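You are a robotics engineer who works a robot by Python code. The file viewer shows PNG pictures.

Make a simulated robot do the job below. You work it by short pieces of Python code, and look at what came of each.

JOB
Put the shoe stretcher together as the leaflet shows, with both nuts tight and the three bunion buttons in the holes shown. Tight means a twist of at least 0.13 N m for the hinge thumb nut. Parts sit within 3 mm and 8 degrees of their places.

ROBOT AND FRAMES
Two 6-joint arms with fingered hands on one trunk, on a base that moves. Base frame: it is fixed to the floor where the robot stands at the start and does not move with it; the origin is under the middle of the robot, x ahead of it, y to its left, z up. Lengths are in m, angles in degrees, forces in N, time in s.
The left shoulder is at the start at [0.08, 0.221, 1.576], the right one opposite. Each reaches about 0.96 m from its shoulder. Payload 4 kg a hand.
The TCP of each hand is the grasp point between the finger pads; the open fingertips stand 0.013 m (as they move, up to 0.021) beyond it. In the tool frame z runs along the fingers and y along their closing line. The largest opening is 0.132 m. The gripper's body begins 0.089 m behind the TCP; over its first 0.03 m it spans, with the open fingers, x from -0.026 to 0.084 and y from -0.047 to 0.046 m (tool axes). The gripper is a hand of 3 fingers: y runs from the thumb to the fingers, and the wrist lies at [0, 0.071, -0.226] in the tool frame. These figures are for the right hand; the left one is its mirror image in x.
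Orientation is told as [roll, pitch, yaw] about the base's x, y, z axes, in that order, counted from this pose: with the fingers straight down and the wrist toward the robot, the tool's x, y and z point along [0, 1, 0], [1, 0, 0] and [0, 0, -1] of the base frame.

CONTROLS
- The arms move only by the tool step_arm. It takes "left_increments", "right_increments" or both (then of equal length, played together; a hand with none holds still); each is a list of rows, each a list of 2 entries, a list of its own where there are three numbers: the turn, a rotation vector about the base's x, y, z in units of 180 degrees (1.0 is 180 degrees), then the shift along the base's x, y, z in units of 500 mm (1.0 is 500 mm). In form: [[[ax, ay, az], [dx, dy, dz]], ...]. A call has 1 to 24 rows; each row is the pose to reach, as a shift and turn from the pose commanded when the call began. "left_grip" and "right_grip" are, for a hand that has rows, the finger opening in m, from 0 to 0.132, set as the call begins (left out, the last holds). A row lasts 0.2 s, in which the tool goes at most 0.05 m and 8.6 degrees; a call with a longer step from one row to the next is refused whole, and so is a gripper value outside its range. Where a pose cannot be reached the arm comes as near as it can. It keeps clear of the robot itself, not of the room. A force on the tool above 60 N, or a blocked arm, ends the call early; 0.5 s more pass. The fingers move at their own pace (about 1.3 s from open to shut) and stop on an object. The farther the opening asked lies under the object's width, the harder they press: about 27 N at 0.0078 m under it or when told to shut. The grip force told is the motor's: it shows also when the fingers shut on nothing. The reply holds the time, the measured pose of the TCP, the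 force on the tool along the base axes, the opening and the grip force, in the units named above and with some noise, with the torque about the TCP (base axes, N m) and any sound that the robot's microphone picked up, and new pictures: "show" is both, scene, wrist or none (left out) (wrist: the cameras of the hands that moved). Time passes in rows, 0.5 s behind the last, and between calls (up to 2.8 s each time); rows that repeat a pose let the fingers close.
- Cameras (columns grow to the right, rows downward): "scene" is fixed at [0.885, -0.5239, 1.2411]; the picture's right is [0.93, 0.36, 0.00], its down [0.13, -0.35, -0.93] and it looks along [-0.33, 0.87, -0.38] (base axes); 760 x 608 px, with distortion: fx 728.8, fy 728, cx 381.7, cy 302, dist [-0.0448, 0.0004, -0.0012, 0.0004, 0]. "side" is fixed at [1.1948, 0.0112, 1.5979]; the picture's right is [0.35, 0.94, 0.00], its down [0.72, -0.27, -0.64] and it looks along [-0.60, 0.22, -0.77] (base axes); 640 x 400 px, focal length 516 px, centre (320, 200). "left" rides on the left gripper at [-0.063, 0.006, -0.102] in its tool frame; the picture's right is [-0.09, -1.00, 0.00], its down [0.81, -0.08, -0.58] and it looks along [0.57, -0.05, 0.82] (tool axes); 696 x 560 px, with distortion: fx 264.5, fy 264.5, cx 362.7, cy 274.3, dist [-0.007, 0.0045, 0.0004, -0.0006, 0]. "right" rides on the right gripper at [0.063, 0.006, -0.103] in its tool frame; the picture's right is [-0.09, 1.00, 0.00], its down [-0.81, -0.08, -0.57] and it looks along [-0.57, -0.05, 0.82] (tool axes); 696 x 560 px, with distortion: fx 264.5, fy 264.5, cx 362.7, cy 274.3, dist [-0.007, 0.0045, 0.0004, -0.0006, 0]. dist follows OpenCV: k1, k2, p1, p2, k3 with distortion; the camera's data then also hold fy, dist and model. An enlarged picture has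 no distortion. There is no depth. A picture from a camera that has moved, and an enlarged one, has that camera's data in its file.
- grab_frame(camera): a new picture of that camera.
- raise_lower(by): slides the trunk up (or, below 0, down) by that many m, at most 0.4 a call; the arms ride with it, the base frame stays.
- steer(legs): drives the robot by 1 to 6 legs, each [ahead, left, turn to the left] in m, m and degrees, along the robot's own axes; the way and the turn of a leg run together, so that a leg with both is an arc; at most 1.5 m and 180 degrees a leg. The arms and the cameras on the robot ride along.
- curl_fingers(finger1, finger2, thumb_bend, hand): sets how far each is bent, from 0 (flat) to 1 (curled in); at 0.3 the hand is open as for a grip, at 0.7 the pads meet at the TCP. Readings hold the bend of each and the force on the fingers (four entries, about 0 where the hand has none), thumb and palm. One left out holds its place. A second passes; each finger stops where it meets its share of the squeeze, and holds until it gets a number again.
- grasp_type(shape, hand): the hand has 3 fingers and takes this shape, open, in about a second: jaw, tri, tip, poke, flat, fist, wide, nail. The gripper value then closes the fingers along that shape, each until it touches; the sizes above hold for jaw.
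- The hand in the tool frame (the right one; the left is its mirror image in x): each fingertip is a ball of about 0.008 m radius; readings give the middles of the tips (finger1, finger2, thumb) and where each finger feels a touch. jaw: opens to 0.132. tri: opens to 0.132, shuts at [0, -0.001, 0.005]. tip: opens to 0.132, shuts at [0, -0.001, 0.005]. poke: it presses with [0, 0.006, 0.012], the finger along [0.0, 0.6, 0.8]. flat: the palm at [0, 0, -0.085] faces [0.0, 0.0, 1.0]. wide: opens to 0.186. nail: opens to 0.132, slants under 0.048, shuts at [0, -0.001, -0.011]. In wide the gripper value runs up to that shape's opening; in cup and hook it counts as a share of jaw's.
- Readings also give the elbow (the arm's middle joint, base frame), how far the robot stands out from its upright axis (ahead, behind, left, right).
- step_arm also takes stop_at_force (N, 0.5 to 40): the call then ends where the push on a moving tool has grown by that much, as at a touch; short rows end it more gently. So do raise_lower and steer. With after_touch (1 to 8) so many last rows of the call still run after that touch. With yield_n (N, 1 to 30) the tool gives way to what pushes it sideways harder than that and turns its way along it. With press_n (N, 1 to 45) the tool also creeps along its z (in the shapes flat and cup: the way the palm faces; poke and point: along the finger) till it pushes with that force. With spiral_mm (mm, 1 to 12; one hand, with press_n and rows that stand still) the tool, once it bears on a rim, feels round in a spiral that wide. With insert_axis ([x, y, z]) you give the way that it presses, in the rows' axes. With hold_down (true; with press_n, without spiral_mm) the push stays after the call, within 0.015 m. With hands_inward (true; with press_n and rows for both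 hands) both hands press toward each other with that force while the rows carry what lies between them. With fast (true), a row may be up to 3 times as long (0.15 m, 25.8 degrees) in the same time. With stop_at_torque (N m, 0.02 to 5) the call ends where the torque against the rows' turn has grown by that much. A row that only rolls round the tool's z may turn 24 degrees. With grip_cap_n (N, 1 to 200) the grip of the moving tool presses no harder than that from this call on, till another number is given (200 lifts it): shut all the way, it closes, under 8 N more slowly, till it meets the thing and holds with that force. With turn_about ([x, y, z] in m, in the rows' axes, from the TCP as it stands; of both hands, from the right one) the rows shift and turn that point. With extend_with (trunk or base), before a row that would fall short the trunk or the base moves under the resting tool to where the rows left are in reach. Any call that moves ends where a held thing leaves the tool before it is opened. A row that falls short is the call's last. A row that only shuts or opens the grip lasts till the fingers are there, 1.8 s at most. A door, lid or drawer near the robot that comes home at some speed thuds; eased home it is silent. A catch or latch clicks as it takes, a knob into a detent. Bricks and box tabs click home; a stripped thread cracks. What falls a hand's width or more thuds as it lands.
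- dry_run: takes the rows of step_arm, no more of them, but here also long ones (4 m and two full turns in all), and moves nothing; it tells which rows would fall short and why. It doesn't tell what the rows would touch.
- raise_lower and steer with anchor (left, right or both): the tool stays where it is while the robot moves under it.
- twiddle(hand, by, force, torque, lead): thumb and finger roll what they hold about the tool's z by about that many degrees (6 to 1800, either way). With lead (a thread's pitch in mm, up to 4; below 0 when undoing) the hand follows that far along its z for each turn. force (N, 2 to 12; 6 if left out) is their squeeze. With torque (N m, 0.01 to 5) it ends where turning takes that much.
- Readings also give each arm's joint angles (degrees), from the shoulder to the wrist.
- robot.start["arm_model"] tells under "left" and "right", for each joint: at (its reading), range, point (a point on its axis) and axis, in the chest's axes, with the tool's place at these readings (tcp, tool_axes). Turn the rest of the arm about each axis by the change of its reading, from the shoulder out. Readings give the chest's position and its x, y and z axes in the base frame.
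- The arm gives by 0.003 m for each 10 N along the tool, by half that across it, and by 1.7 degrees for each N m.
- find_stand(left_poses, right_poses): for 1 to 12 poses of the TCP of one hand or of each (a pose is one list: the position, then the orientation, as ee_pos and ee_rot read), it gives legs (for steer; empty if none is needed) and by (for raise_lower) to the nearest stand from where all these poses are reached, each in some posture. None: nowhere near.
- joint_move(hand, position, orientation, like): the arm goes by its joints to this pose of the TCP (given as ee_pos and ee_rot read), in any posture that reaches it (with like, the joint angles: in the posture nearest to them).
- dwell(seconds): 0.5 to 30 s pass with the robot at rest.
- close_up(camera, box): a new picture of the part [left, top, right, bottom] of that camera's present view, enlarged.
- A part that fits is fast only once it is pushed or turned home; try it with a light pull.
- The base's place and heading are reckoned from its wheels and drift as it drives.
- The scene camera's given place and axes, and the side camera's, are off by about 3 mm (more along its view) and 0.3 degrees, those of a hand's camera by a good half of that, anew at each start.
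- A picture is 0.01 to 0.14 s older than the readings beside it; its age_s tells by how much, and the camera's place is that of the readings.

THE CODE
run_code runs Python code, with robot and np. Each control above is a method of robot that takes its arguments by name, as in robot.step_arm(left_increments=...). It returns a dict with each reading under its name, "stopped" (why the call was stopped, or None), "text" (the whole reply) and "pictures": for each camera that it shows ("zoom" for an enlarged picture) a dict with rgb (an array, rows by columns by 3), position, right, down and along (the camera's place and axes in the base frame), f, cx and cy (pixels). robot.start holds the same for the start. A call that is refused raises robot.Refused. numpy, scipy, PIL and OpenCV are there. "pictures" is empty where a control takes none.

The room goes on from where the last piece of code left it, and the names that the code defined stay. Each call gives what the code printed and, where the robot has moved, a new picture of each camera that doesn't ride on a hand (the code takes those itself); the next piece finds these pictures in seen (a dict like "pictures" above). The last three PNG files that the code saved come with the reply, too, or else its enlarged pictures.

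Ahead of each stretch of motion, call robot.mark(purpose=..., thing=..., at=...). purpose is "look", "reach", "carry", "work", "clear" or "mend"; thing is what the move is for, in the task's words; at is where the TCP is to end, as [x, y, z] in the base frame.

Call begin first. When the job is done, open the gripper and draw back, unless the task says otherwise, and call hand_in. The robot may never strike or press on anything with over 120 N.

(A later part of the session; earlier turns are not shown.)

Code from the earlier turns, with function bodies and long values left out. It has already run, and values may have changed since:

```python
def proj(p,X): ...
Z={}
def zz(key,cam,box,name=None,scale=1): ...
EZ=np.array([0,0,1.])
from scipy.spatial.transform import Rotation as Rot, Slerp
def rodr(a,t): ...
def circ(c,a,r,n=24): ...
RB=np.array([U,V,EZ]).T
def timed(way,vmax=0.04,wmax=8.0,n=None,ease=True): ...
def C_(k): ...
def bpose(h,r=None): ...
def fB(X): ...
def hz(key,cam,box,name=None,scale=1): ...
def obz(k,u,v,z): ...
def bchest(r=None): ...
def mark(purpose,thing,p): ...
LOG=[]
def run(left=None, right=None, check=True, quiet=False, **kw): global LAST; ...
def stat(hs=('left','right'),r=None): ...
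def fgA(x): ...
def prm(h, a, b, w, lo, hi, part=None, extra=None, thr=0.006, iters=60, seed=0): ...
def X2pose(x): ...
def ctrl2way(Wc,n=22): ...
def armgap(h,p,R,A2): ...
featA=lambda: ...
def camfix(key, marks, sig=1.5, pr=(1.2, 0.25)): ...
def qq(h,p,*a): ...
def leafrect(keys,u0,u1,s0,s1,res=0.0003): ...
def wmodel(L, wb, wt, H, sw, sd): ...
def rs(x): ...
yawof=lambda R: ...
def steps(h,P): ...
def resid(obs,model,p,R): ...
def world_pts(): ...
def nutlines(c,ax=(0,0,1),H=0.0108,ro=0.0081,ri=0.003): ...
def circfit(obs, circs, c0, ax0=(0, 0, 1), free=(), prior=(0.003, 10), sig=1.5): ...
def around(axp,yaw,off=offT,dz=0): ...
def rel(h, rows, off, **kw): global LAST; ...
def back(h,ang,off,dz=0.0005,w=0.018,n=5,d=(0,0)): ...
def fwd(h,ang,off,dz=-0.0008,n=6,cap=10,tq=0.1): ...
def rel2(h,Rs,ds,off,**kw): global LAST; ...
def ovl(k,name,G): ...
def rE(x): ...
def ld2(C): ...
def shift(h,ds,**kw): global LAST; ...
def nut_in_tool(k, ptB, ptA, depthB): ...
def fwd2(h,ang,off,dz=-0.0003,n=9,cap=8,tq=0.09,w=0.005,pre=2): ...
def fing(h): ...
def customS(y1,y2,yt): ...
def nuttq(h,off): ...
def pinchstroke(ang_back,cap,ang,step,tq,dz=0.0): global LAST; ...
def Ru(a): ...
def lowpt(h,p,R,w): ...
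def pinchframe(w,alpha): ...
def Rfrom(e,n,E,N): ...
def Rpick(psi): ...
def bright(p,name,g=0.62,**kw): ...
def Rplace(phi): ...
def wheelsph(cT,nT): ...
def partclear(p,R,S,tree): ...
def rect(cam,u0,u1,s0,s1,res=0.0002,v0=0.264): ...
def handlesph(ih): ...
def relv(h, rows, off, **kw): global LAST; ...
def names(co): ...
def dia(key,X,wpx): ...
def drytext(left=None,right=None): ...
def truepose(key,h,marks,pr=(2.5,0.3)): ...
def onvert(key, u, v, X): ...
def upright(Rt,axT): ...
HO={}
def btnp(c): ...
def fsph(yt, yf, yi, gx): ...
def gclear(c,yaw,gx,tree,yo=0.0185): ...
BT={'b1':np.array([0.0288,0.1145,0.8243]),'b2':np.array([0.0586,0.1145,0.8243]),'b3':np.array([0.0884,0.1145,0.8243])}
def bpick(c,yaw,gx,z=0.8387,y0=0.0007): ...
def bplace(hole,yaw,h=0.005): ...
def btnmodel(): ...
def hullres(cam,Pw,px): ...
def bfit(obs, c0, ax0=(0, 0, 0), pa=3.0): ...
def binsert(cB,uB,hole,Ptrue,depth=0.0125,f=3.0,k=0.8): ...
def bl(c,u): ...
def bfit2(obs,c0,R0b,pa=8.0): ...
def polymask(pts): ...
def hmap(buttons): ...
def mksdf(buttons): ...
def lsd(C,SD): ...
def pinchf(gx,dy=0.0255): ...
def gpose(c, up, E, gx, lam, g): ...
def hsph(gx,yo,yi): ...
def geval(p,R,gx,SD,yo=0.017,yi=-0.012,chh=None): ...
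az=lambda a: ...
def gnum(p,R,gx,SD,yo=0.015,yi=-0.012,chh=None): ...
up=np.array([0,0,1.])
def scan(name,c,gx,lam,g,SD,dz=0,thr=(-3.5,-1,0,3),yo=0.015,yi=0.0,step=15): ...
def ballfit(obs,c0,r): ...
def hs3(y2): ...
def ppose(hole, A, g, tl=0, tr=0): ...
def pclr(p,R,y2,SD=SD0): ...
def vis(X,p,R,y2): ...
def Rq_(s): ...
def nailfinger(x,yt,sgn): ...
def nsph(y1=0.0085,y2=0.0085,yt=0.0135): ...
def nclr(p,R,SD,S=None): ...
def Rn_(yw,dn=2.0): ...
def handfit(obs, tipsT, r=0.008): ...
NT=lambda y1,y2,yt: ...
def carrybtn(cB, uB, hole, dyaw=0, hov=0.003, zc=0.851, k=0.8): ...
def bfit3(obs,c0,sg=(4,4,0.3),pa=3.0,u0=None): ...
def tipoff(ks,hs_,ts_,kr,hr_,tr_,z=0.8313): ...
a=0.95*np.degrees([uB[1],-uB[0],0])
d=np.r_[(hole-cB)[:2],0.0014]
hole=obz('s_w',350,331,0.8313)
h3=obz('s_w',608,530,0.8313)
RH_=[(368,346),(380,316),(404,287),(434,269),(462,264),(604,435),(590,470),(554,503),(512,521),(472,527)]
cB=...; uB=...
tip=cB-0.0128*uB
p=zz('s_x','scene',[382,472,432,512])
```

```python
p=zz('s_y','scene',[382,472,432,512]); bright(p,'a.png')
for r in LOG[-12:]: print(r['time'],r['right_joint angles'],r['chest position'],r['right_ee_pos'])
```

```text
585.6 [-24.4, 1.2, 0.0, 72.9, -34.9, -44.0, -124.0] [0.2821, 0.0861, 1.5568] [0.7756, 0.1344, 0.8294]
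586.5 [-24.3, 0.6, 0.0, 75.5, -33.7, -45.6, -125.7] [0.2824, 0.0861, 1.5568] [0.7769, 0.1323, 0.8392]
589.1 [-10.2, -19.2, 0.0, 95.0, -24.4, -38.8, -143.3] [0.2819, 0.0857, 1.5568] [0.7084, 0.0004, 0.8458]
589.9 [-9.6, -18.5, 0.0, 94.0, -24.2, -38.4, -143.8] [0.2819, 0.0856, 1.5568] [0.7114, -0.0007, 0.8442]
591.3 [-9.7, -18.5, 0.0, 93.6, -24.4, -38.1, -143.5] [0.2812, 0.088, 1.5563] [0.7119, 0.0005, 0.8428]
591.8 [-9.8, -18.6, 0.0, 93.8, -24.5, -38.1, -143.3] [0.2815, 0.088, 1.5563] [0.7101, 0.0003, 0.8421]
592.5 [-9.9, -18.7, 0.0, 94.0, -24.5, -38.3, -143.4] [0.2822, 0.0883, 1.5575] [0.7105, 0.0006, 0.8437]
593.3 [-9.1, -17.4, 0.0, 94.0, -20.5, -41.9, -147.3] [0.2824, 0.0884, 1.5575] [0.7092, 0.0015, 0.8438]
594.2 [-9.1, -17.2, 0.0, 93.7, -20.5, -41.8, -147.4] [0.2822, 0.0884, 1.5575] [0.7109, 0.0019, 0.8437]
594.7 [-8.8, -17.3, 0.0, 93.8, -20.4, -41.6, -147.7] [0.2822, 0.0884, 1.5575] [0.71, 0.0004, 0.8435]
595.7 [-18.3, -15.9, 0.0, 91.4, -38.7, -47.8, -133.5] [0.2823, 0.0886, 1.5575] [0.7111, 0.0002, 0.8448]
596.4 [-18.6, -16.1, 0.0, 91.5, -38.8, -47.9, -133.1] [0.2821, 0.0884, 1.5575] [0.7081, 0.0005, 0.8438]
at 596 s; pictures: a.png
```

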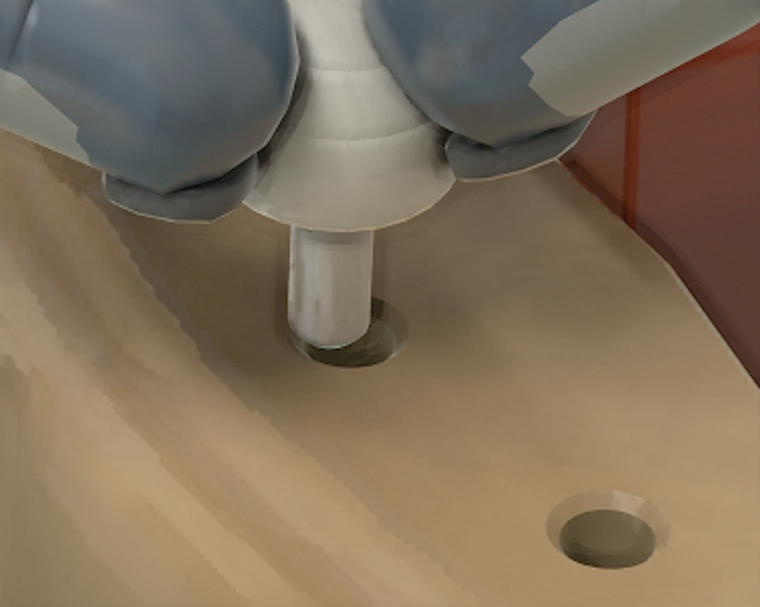

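```python
def quick(ks,kr,tipS,h3r):
    # stem's tip from the scene picture and the head's place from the hand picture (in-hand pose unchanged)
    camfix(kr,[(h3,*h3r)],sig=0.5,pr=(2.5,0.15)); du,dv=tipS[0]-360,tipS[1]-353
    sh=lambda L:[(u+du,v+dv) for u,v in L]
    c,u=bfit3([(ks,'head',sh([(486,188),(465,212),(425,229),(370,236),(325,230),(295,218),(277,206)])),(ks,'stem',sh([(322,240),(321,280),(319,322),(335,343),(360,353),(385,345),(401,327),(403,285),(406,242)])),(kr,'head',RH_)],hole+[0,0,0.0132],sg=(2,2,1.0),pa=20)
    t=c-0.0128*u; print('tip-hole',((t-hole)*1e3).round(2)); return t
tip=quick('s_x','r_x',(328,349),(179,149.5))
d=(hole-tip)*0.6; d[2]=0.0; print(d)
r=shift('right',[d]); fing('right')
p=zz('s_z','scene',[382,472,432,512]); bright(p,'a.png')
hz('r_z','right',[305,205,395,285]); bright(Z['r_z'],'b.png')
```

```text
shot [ 1.19  1.21  0.38 -0.01  0.01  0.  ] res 0.0
base [ 0.081  -0.0235  0.8439] up [0.021 0.014 1.   ] tip [ 0.0807 -0.0237  0.8311] scale -2.2 sd [0.05 0.05 0.06 0.24 0.31 0.35] res 2.3
tip-hole [-0.99 -1.05 -0.17]
[0.0006 0.0006 0.    ]
t 597.0 stopped: None
  right [ 0.0844 -0.022   0.8429] yaw -130.0 lean [-0.164  0.091] F [ 0.4  0.  -0.1] M [ 0.01  0.01 -0.02] w 0.0004 g 8.1 q [ -18.  -16.   91.  -39.  -48. -133.]
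['right_finger forces: [7.0, 6.9, 0.0, 0.0, 4.9, 0.0]', 'right_fingertips: [[0.0128, 0.0088, -0.01], [-0.0121, 0.0066, -0.0135], [0.0002, -0.0071, -0.0127]]', 'right_touch: [[0.0079, 0.0044, -0.0027], [-0.0066, 0.0022, -0.0063], [-0.0006, -0.0051, -0.0025]]']
at 597 s; pictures: scene, side, a.png, b.png
```

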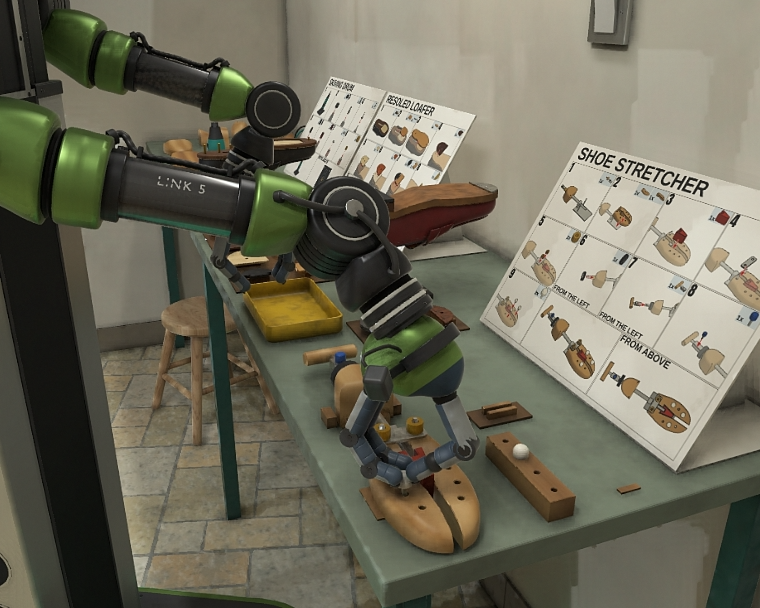

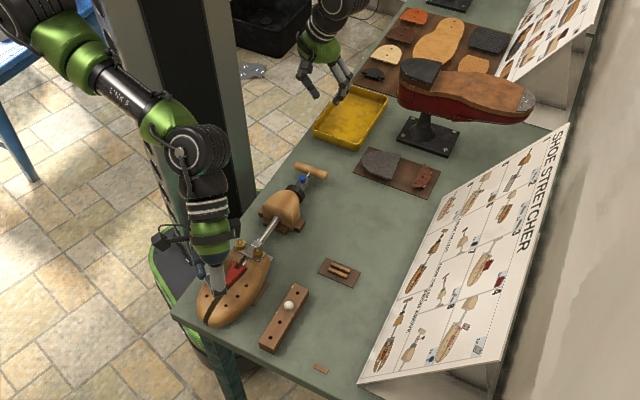

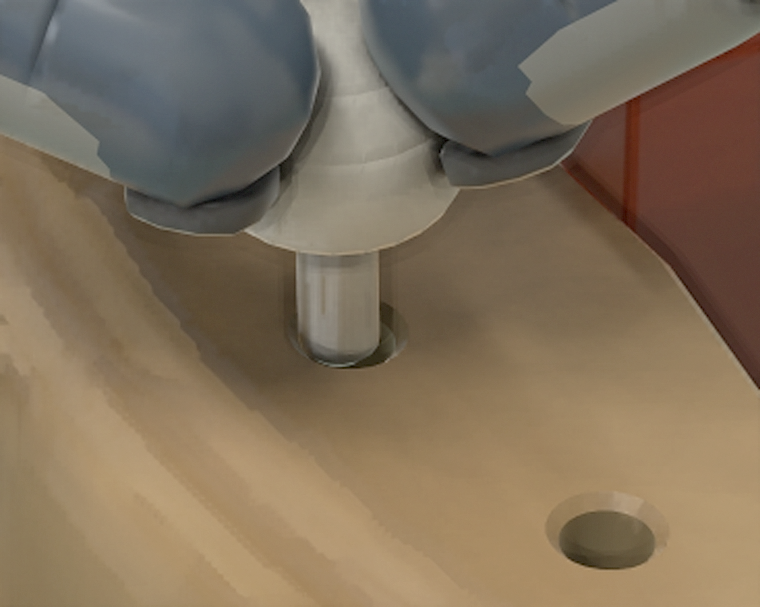

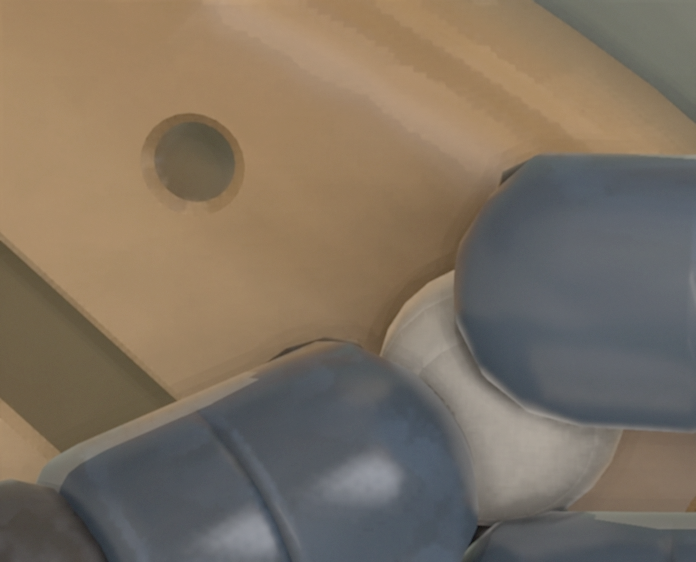

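```python
LAST=robot.raise_lower(by=-0.005,stop_at_force=6); LOG.append(LAST); stat(['right']); fing('right')
p=zz('s_a1','scene',[382,472,432,512]); bright(p,'a.png')
hz('r_a1','right',[305,205,395,285]); bright(Z['r_a1'],'b.png')
```

```text
t 598.2 stopped: None
  right [ 0.0859 -0.0203  0.8378] yaw -130.0 lean [-0.164  0.091] F [1.1 1.5 1.5] M [0.   0.   0.03] w 0.0 g 8.0 q [ -18.  -16.   91.  -39.  -47. -133.]
['right_finger forces: [1.6, 3.0, 0.1, 0.0, 3.3, 0.0]', 'right_fingertips: [[0.0124, 0.0049, -0.013], [-0.012, 0.005, -0.0125], [-0.0001, -0.0057, -0.0141]]', 'right_touch: [[0.0076, 0.0038, -0.0066], [-0.0066, 0.0033, -0.0067], [0.0002, -0.0014, -0.0055]]']
at 598 s; pictures: scene, side, a.png, b.png
```

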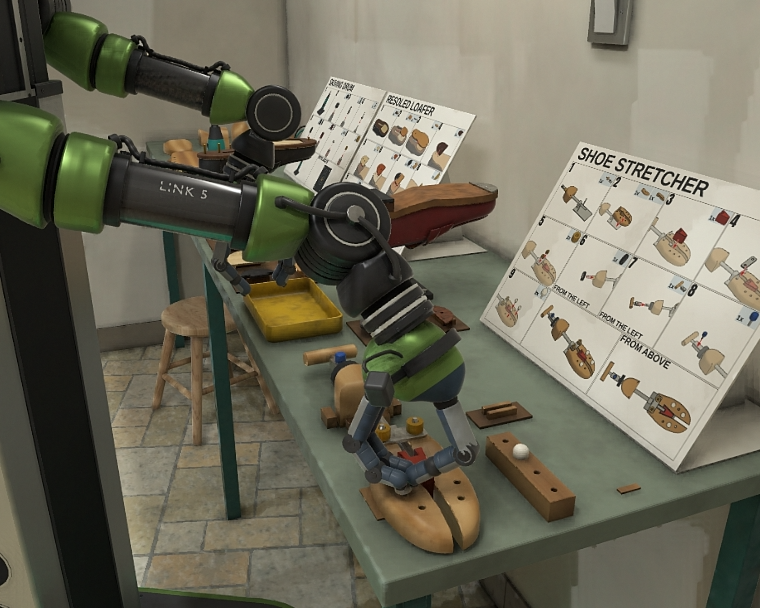

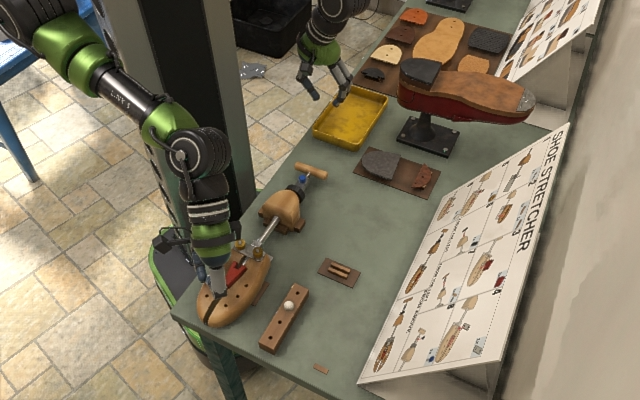

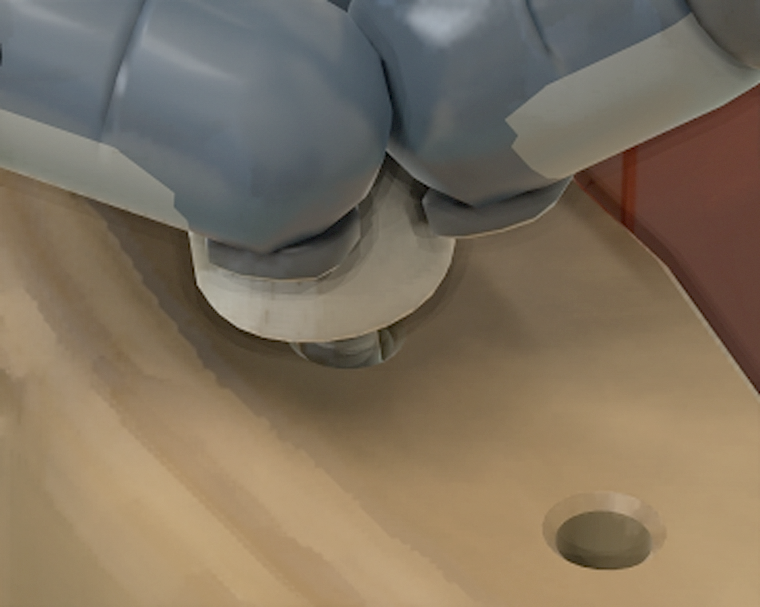

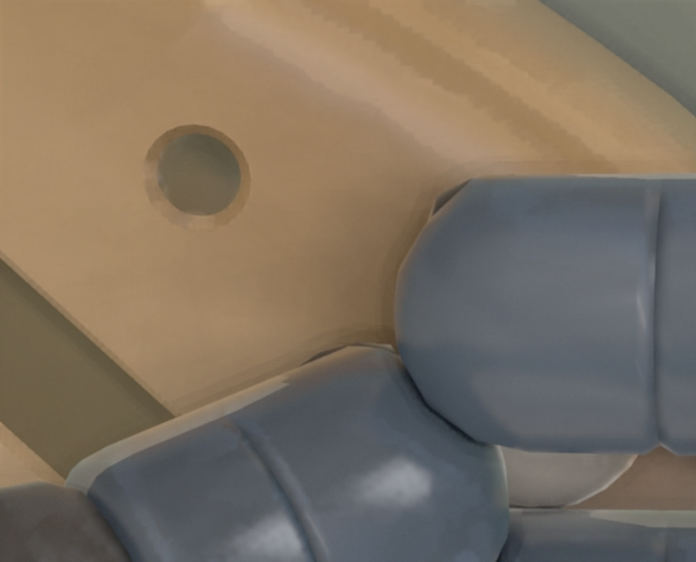

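```python
mark('clear','bunion button',np.r_[HO['A2'][:2],0.845])
r=shift('right',[[0,0,0],[0,0,0],[0,0,0.0005]],right_grip=0.018,grip_cap_n=200); fing('right')
p=zz('s_a2','scene',[382,472,432,512]); bright(p,'a.png')
hz('r_a2','right',[305,205,415,305]); bright(Z['r_a2'],'b.png')
```

```text
t 599.6 stopped: None
  right [ 0.0841 -0.0212  0.839 ] yaw -130.0 lean [-0.164  0.091] F [-0.   0.4 -0.2] M [-0.01 -0.01  0.02] w 0.0183 g 0.0 q [ -18.  -16.   91.  -39.  -48. -133.]
['right_finger forces: [0.0, 0.1, 0.0, 0.0, 0.0, 0.1]', 'right_fingertips: [[0.0121, 0.0165, -0.0104], [-0.012, 0.0171, -0.0108], [0.0001, -0.0182, -0.0112]]']
at 600 s; pictures: scene, side, a.png, b.png
```

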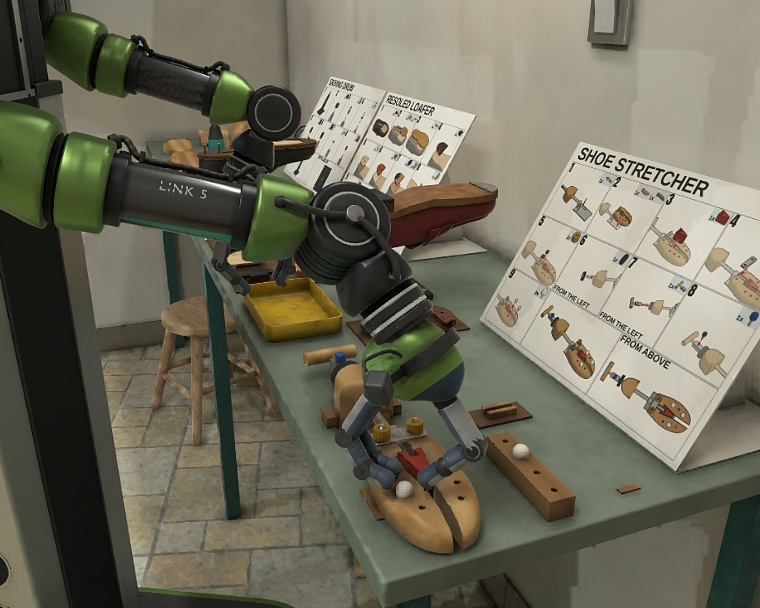

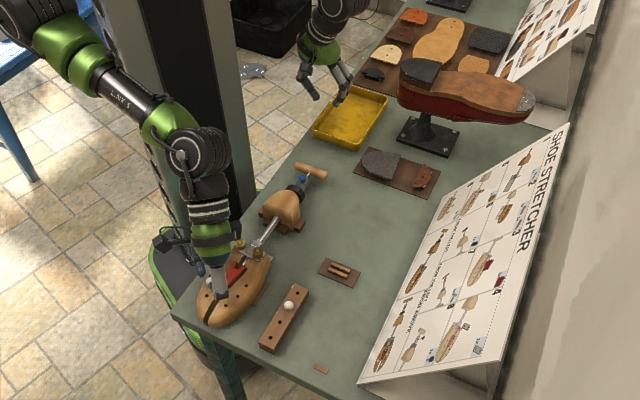

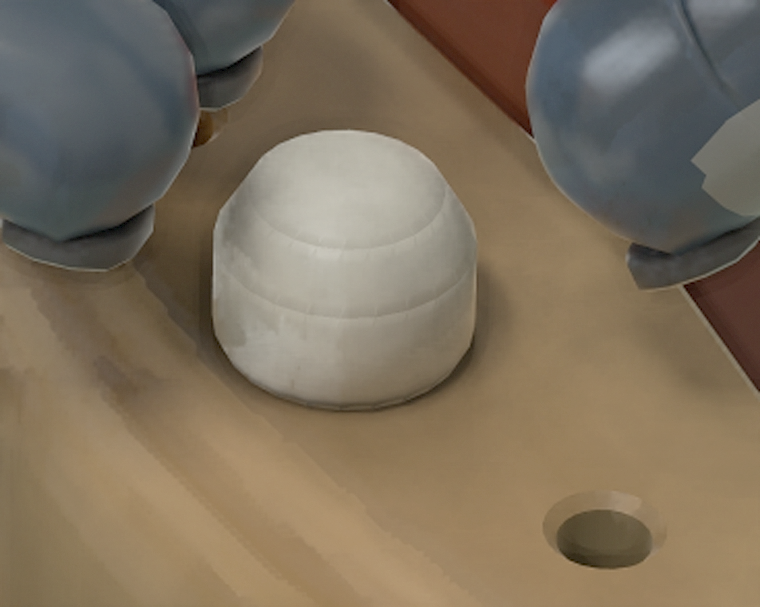

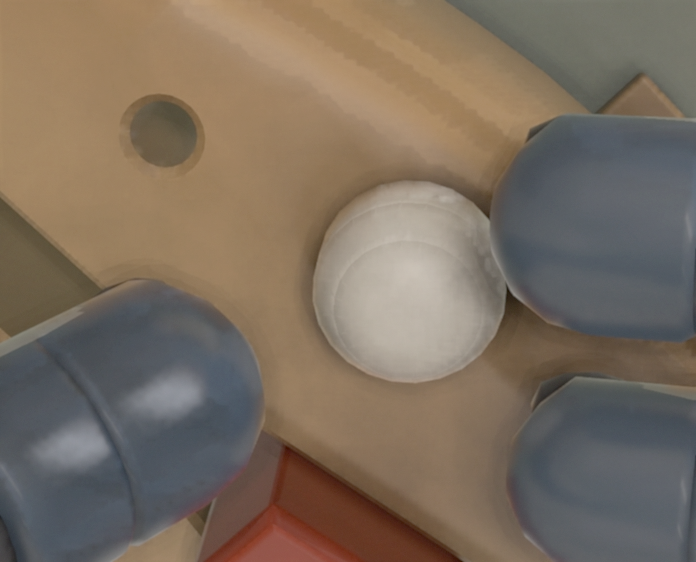

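```python
ch=bchest()
cA,uA=bfit3([('s_a2','head',[(212,300),(214,230),(235,192),(275,146),(340,129),(405,143),(445,180),(477,235),(475,320),(450,372),(400,401),(340,410),(285,399),(235,367)])],HO['A2'],sg=(0.4,0.4,3),pa=3)
P,R=bpose('right'); Rk=Rn_(165); pk=np.r_[BT['b2'][:2],0.840]-np.r_[(Rk@[0,0.003,0])[:2],0]
sl_=Slerp([0,1],Rot.from_matrix([R,Rk])); SDx=mksdf([HO['A2'],BT['b2']])
way=[(P,R),(P+[0,0.001,0.016],R),(np.array([0.078,0.01,0.866]),sl_(0.3).as_matrix()),(np.array([0.066,0.085,0.864]),sl_(0.85).as_matrix()),(pk+[0,-0.002,0.012],Rk),(pk,Rk)]
Pt=timed(way,0.025,8.0); print(len(Pt),[nclr(p_,R_,SDx,nsph(0.017,0.017,0.018)) for p_,R_ in Pt])
mark('reach','bunion button',np.r_[pk[:2],0.8225])
run(right=Pt); fing('right')
p=zz('s_b1','scene',[485,415,555,471]); bright(p,'a.png')
p=zz('d_b1','side',[258,272,328,322]); bright(p,'b.png')
hz('r_b1','right',[300,200,420,320]); bright(Z['r_b1'],'c.png')
```

```text
base [ 0.0814 -0.0229  0.8309] up [-0.025 -0.013  1.   ] tip [ 0.0818 -0.0227  0.8181] scale -2.8 sd [0.36 0.18 0.3  0.85 0.98 0.43] res 2.5
11 [9.7, 18.8, 21.5, 23.0, 21.6, 24.0, 24.0, 24.0, 24.0, 17.4, 8.8]
t 602.2 stopped: None
  right [0.0617 0.1137 0.841 ] yaw 164.6 lean [-0.034  0.015] F [ 0.4 -0.3  0.8] M [-0.03 -0.02  0.01] w 0.0183 g 0.0 q [-24.  14.  59. -41. -86. -70.]
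['right_finger forces: [0.0, 0.0, 0.0, 0.1, 0.0, 0.0]', 'right_fingertips: [[0.0121, 0.0165, -0.0104], [-0.012, 0.0171, -0.0108], [0.0001, -0.0182, -0.0112]]']
at 602 s; pictures: scene, side, a.png, b.png, c.png
```

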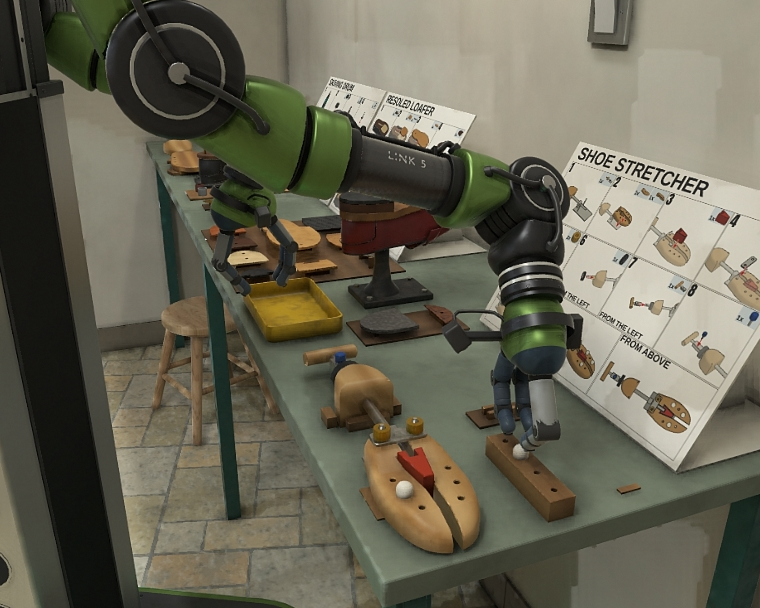

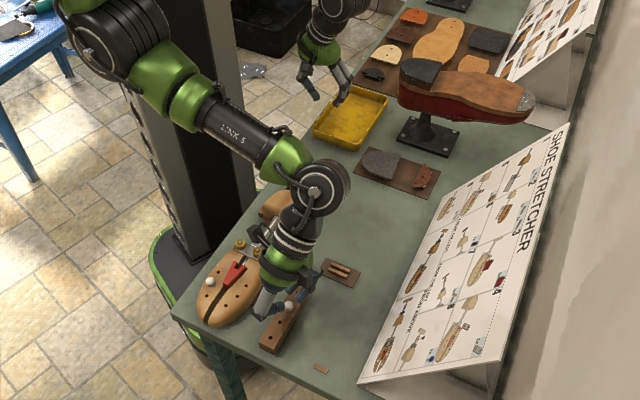

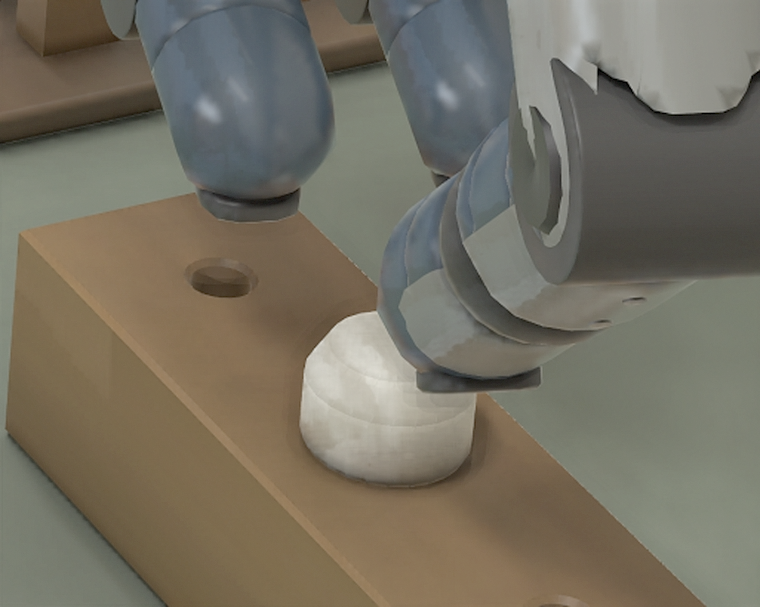

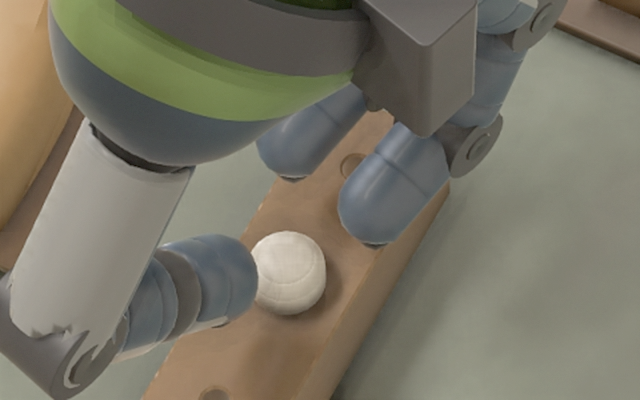

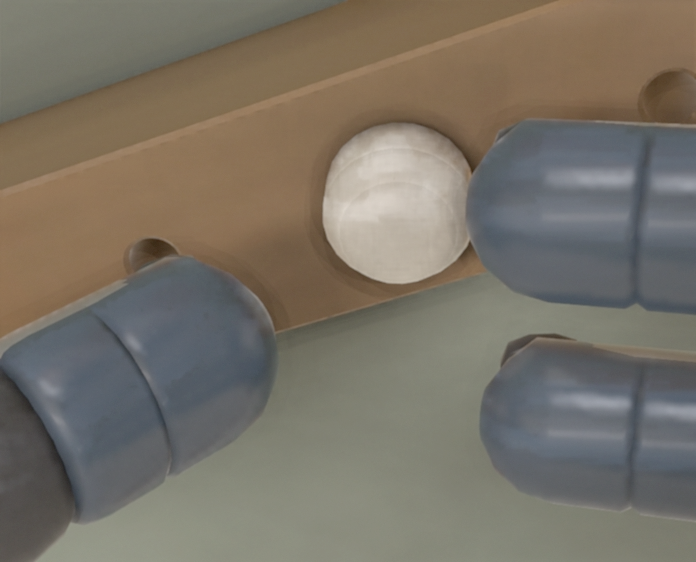

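```python
r=shift('right',[[0,0,-z] for z in(0.003,0.007,0.012,0.0155,0.0172,0.0185,0.0195,0.0205)],stop_at_force=1.6); fing('right')
p=zz('s_b2','scene',[485,415,555,471]); bright(p,'a.png')
p=zz('d_b2','side',[258,272,328,322]); bright(p,'b.png')
hz('r_b2','right',[300,200,420,320]); bright(Z['r_b2'],'c.png')
```

```text
t 604.3 stopped: stopped in row 8 (right hand): the force on the tool changed by as much as was asked; the commanded pose now lies on the row's line, as far along as the tool got
  right [0.0613 0.1125 0.8213] yaw 164.7 lean [-0.036  0.015] F [ 0.  -0.1  1.1] M [ 0.04 -0.03  0.03] w 0.018 g 0.2 q [-24.  15.  54. -41. -83. -67.]
  > stopped in row 8 (right hand): the force on the tool changed by as much as was asked; the commanded pose now lies on the row's line, as far along as the tool got
['right_finger forces: [0.0, 0.0, 0.0, 0.0, 0.6, 0.1]', 'right_fingertips: [[0.0121, 0.0165, -0.0104], [-0.012, 0.0171, -0.0108], [0.0001, -0.0182, -0.0112]]', 'right_touch: [-, -, [-0.0039, -0.0173, -0.0014]]']
at 604 s; pictures: scene, side, a.png, b.png, c.png
```

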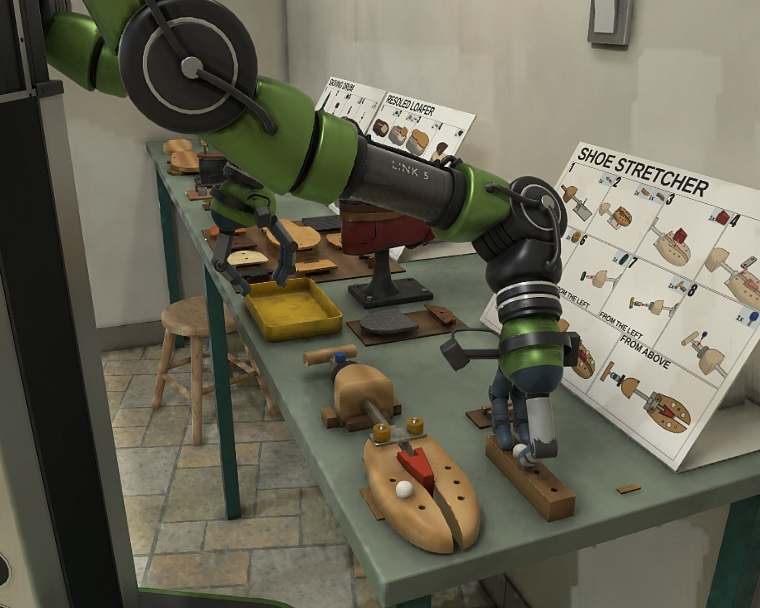

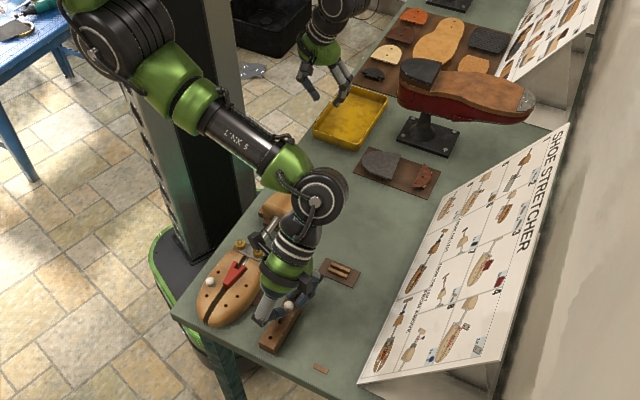

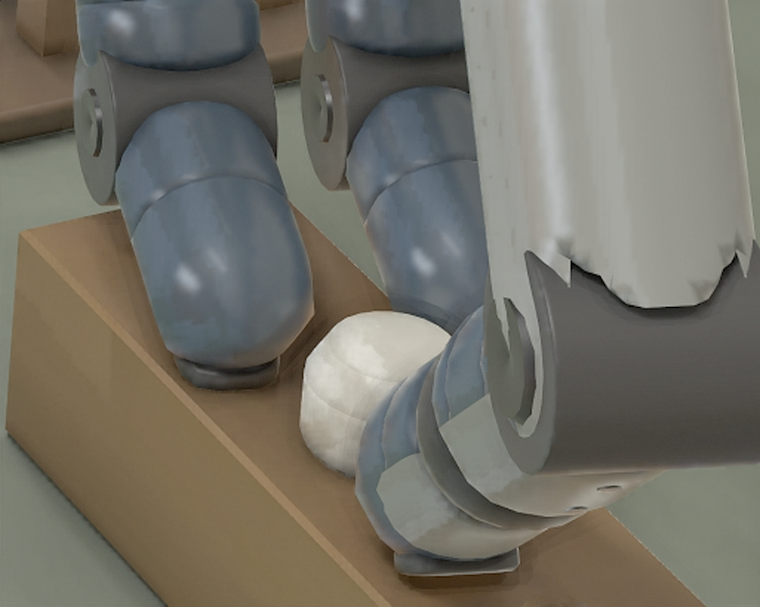

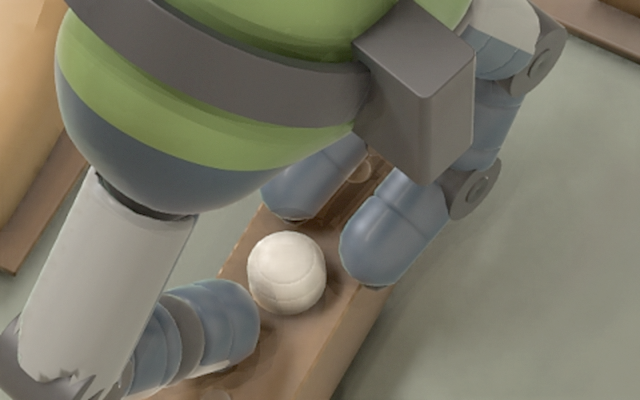

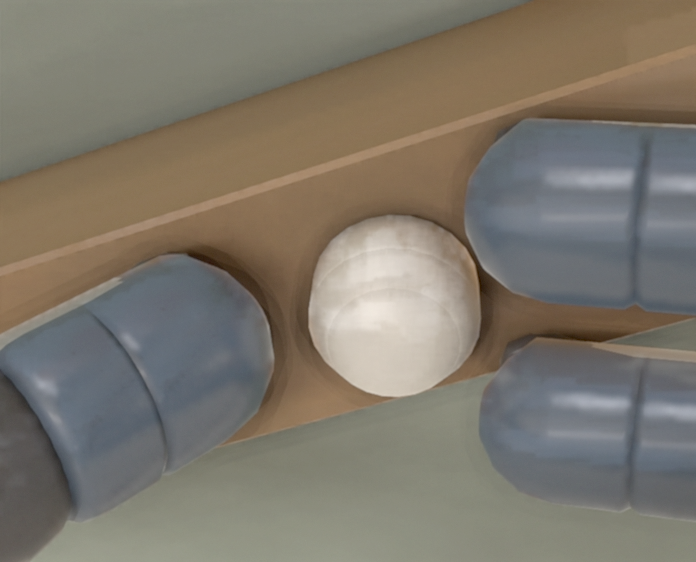

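```python
r=shift('right',[[0,0,0]]*5,right_grip=0.0,grip_cap_n=8); fing('right')
ff=r['right_finger forces']; P,R=bpose('right'); SDx=mksdf([HO['A2']])
tip0=BT['b2']-[0,0,0.0128]; offB=np.array([0,0.002,-0.0013])+R.T@np.array([0,0,-0.0128]); e=HO['B1']+[0,0,0.0035]; I3=np.eye(3); Rt=rodr(up,np.radians(152-164.7))
way=[(tip0,I3),(tip0+[0,0,0.015],I3),(tip0+[0,-0.004,0.025],I3),(np.array([0.0585,0.08,0.843]),rodr(up,np.radians(-6))),(e+[0,0.008,0.007],Rt),(e,Rt)]
Pw=timed(way,0.016,7.0,n=10); rows=[(np.degrees(Rot.from_matrix(Rr).as_rotvec()),p_-tip0) for p_,Rr in Pw]
print([(p_*1e3).round(1).tolist() for p_,_ in Pw]); print([nclr(p_-Rr@R@offB,Rr@R,SDx,nsph(0.012,0.012,0.0115)) for p_,Rr in Pw])
hz('r_b3','right',[320,220,400,300]); bright(Z['r_b3'],'c.png')
```

```text
t 606.0 stopped: None
  right [0.0617 0.1125 0.8213] yaw 164.7 lean [-0.036  0.015] F [-1.7 -0.9  0.7] M [ 0.02 -0.02 -0.01] w 0.0069 g 5.0 q [-24.  16.  54. -41. -82. -67.]
['right_finger forces: [4.4, 3.0, 0.0, 0.0, 3.9, 0.0]', 'right_fingertips: [[0.0127, 0.0105, -0.0109], [-0.0117, 0.012, -0.0109], [0.0003, -0.011, -0.0114]]', 'right_touch: [[0.0065, 0.0062, -0.0044], [-0.0072, 0.0058, -0.0046], [-0.0001, -0.0057, -0.0086]]']
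[[58.6, 114.5, 817.2], [58.6, 114.5, 827.3], [58.6, 108.3, 837.8], [58.6, 96.2, 841.5], [58.5, 83.7, 842.9], [58.4, 71.0, 843.0], [58.4, 58.3, 842.7], [58.3, 45.6, 842.1], [58.3, 36.4, 839.1], [58.3, 32.7, 834.8]]
[5.3, 15.4, 24.0, 24.0, 24.0, 24.0, 23.4, 15.3, 8.7, 5.6]
at 606 s; pictures: scene, side, c.png
```

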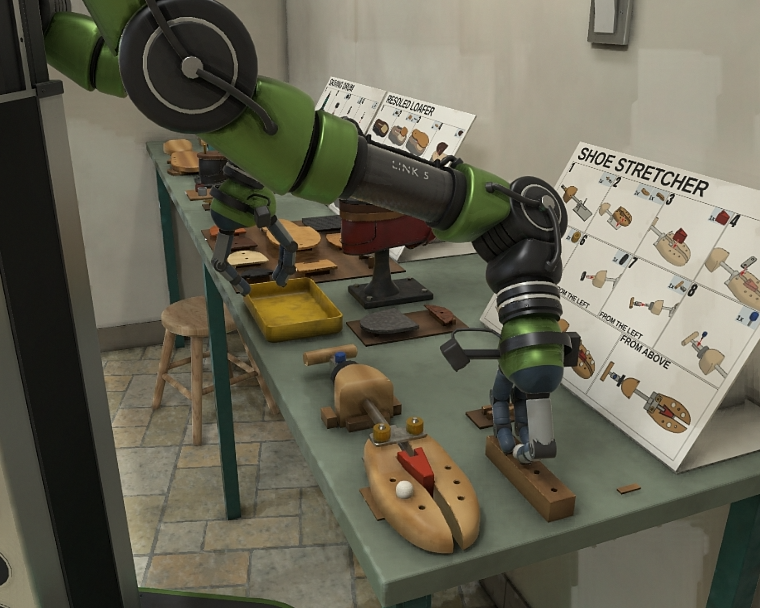

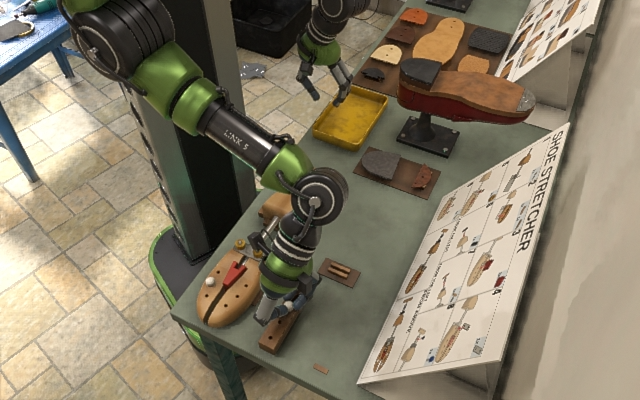

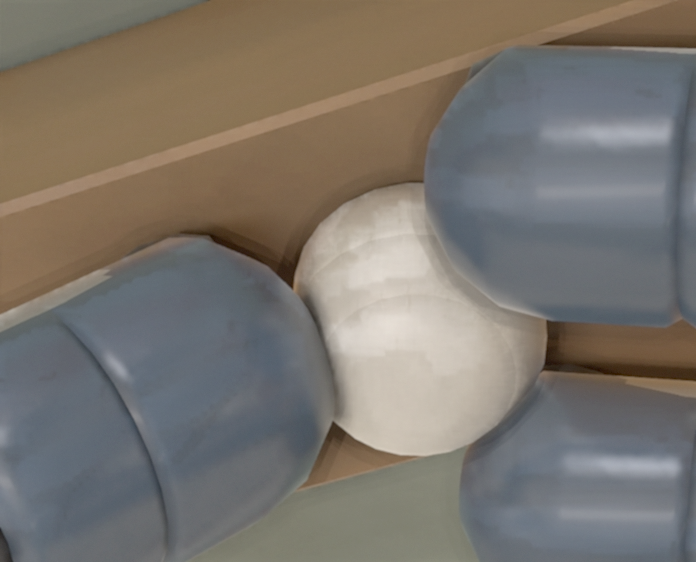

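```python
mark('carry','bunion button',np.r_[HO['B1'][:2],0.838])
tps=[(0.0586,0.1145,0.814),(0.0586,0.1145,0.819),(0.0586,0.1145,0.8265),(0.0586,0.111,0.835),(0.0586,0.099,0.841),(0.0585,0.082,0.843),(0.0584,0.064,0.843),(0.0583,0.047,0.842),(0.0583,0.0365,0.839),tuple(e)]
ys=[0,0,0,0,-1.5,-4.5,-8,-11,-12.7,-12.7]
r=relv('right',[(up*y,np.array(t)-tip0) for t,y in zip(tps,ys)],offB); fing('right')
p=zz('s_b4','scene',[428,458,478,498]); bright(p,'a.png')
p=zz('d_b4','side',[222,267,270,297]); bright(p,'b.png')
hz('r_b4','right',[305,205,395,285]); bright(Z['r_b4'],'c.png')
```

```text
t 608.7 stopped: None
  right [0.0614 0.03   0.8454] yaw 152.1 lean [-0.031  0.02 ] F [-1.5  0.1  0. ] M [-0.03 -0.03  0.04] w 0.0064 g 4.6 q [-23.   2.  76. -38. -96. -64.]
['right_finger forces: [4.2, 4.0, 0.1, 0.0, 5.1, 0.0]', 'right_fingertips: [[0.0127, 0.0105, -0.0109], [-0.0115, 0.0112, -0.0104], [0.0003, -0.011, -0.0114]]', 'right_touch: [[0.0068, 0.0056, -0.005], [-0.007, 0.0063, -0.0038], [-0.0002, -0.0054, -0.0094]]']
at 609 s; pictures: scene, side, a.png, b.png, c.png
```

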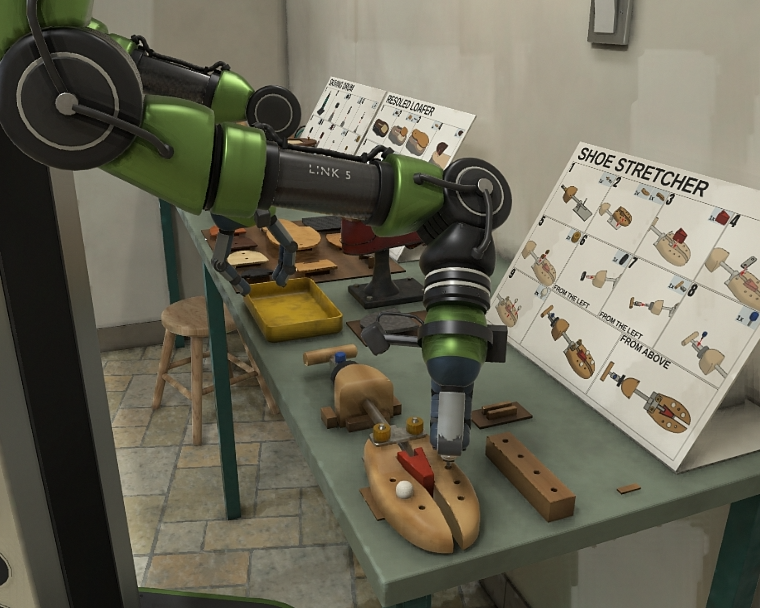

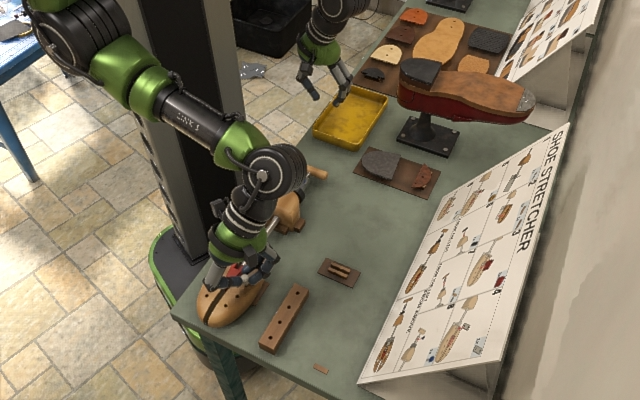

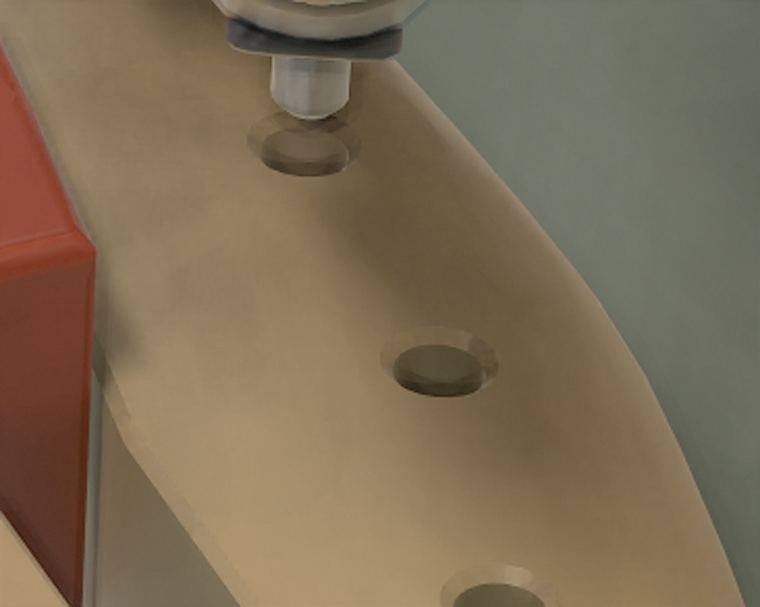

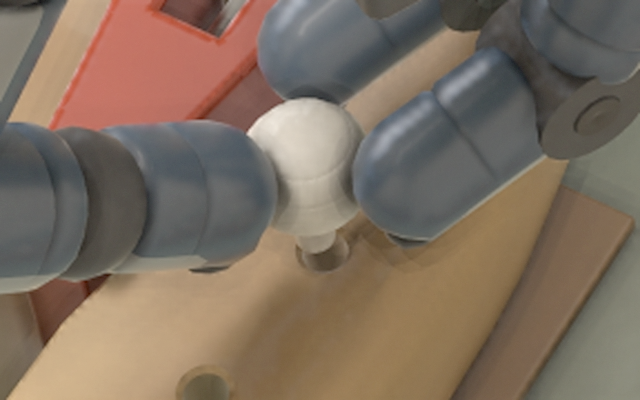

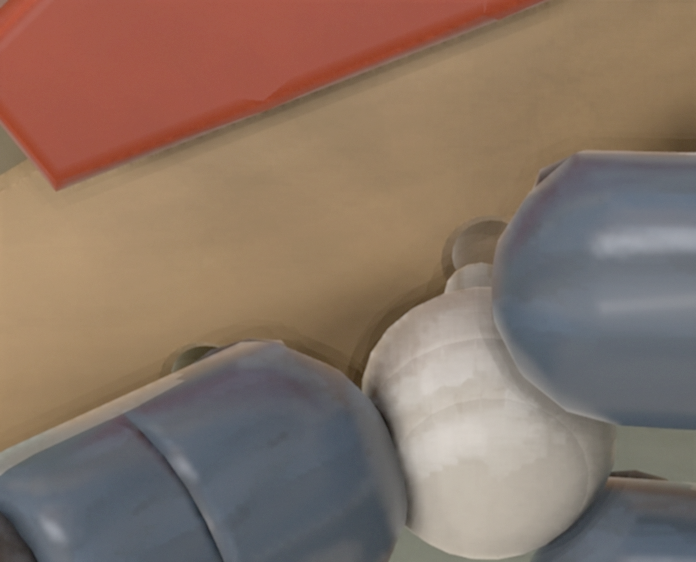

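```python
def doff(hole,obs):
    # obs: (key, hole pixel, tip pixel); offset of the tip from the hole in mm, from pixel differences only
    A=[];b=[]
    for k,hp,tp in obs:
        c=C_(k); p0=proj(c,fB(hole)); J=np.array([(proj(c,fB(hole+e*1e-3))-p0).ravel() for e in np.eye(3)]).T; s=np.linalg.norm(J[0])
        A.append(J/s); b.append((np.array(tp,float)-hp)/s)
    A=np.vstack(A); b=np.concatenate(b); x=np.linalg.lstsq(A,b,rcond=None)[0]; print('tip-hole mm',x.round(2),'res',(A@x-b).round(2)); return x*1e-3
o=doff(HO['B1'],[('s_b4',(304,141.5),(310,98)),('d_b4',(323,249.5),(317,237)),('r_b4',(490,259),(481,290))])
c0=HO['B1']+o+[0,0,0.0128]; c=C_('d_b4'); sh=proj(c,fB(HO['B1']))-[323,249.5]; print(sh)
bright(c,'b.png',lines=[circ(fB(HO['B1']),EZ,0.00355),circ(fB(HO['B1']+o),EZ,0.0022),circ(fB(c0),EZ,0.0079),circ(fB(c0+[0,0,0.007]),EZ,0.0079),circ(fB(c0+[0,0,0.0102]),EZ,0.0065)])
```

```text
tip-hole mm [ 0.68 -0.05  3.91] res [ 0.04 -0.11 -0.06  0.11  0.04 -0.1 ]
[ 3.067  -2.8276]
at 609 s; pictures: b.png
```

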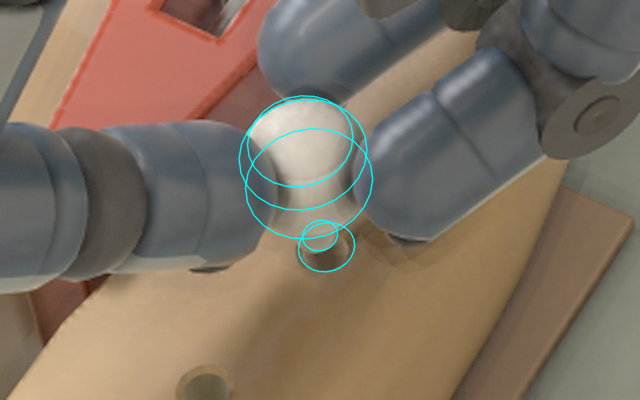

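```python
LAST=robot.raise_lower(by=-0.0037); LOG.append(LAST); stat(['right']); fing('right')
p=zz('s_b5','scene',[428,458,478,498]); bright(p,'a.png')
p=zz('d_b5','side',[222,267,270,297]); bright(p,'b.png')
hz('r_b5','right',[305,205,395,285]); bright(Z['r_b5'],'c.png')
```

```text
t 609.4 stopped: None
  right [0.062  0.0306 0.8427] yaw 152.2 lean [-0.032  0.019] F [-0.9  0.4  0.2] M [ 0.   -0.04 -0.02] w 0.0064 g 4.3 q [-23.   2.  76. -38. -96. -64.]
['right_finger forces: [4.2, 4.2, 0.0, 0.0, 5.2, 0.0]', 'right_fingertips: [[0.0127, 0.0105, -0.0109], [-0.0115, 0.0112, -0.0104], [0.0003, -0.011, -0.0114]]', 'right_touch: [[0.007, 0.0058, -0.0052], [-0.0076, 0.0065, -0.0036], [0.0, -0.0054, -0.0095]]']
at 609 s; pictures: scene, side, a.png, b.png, c.png
```

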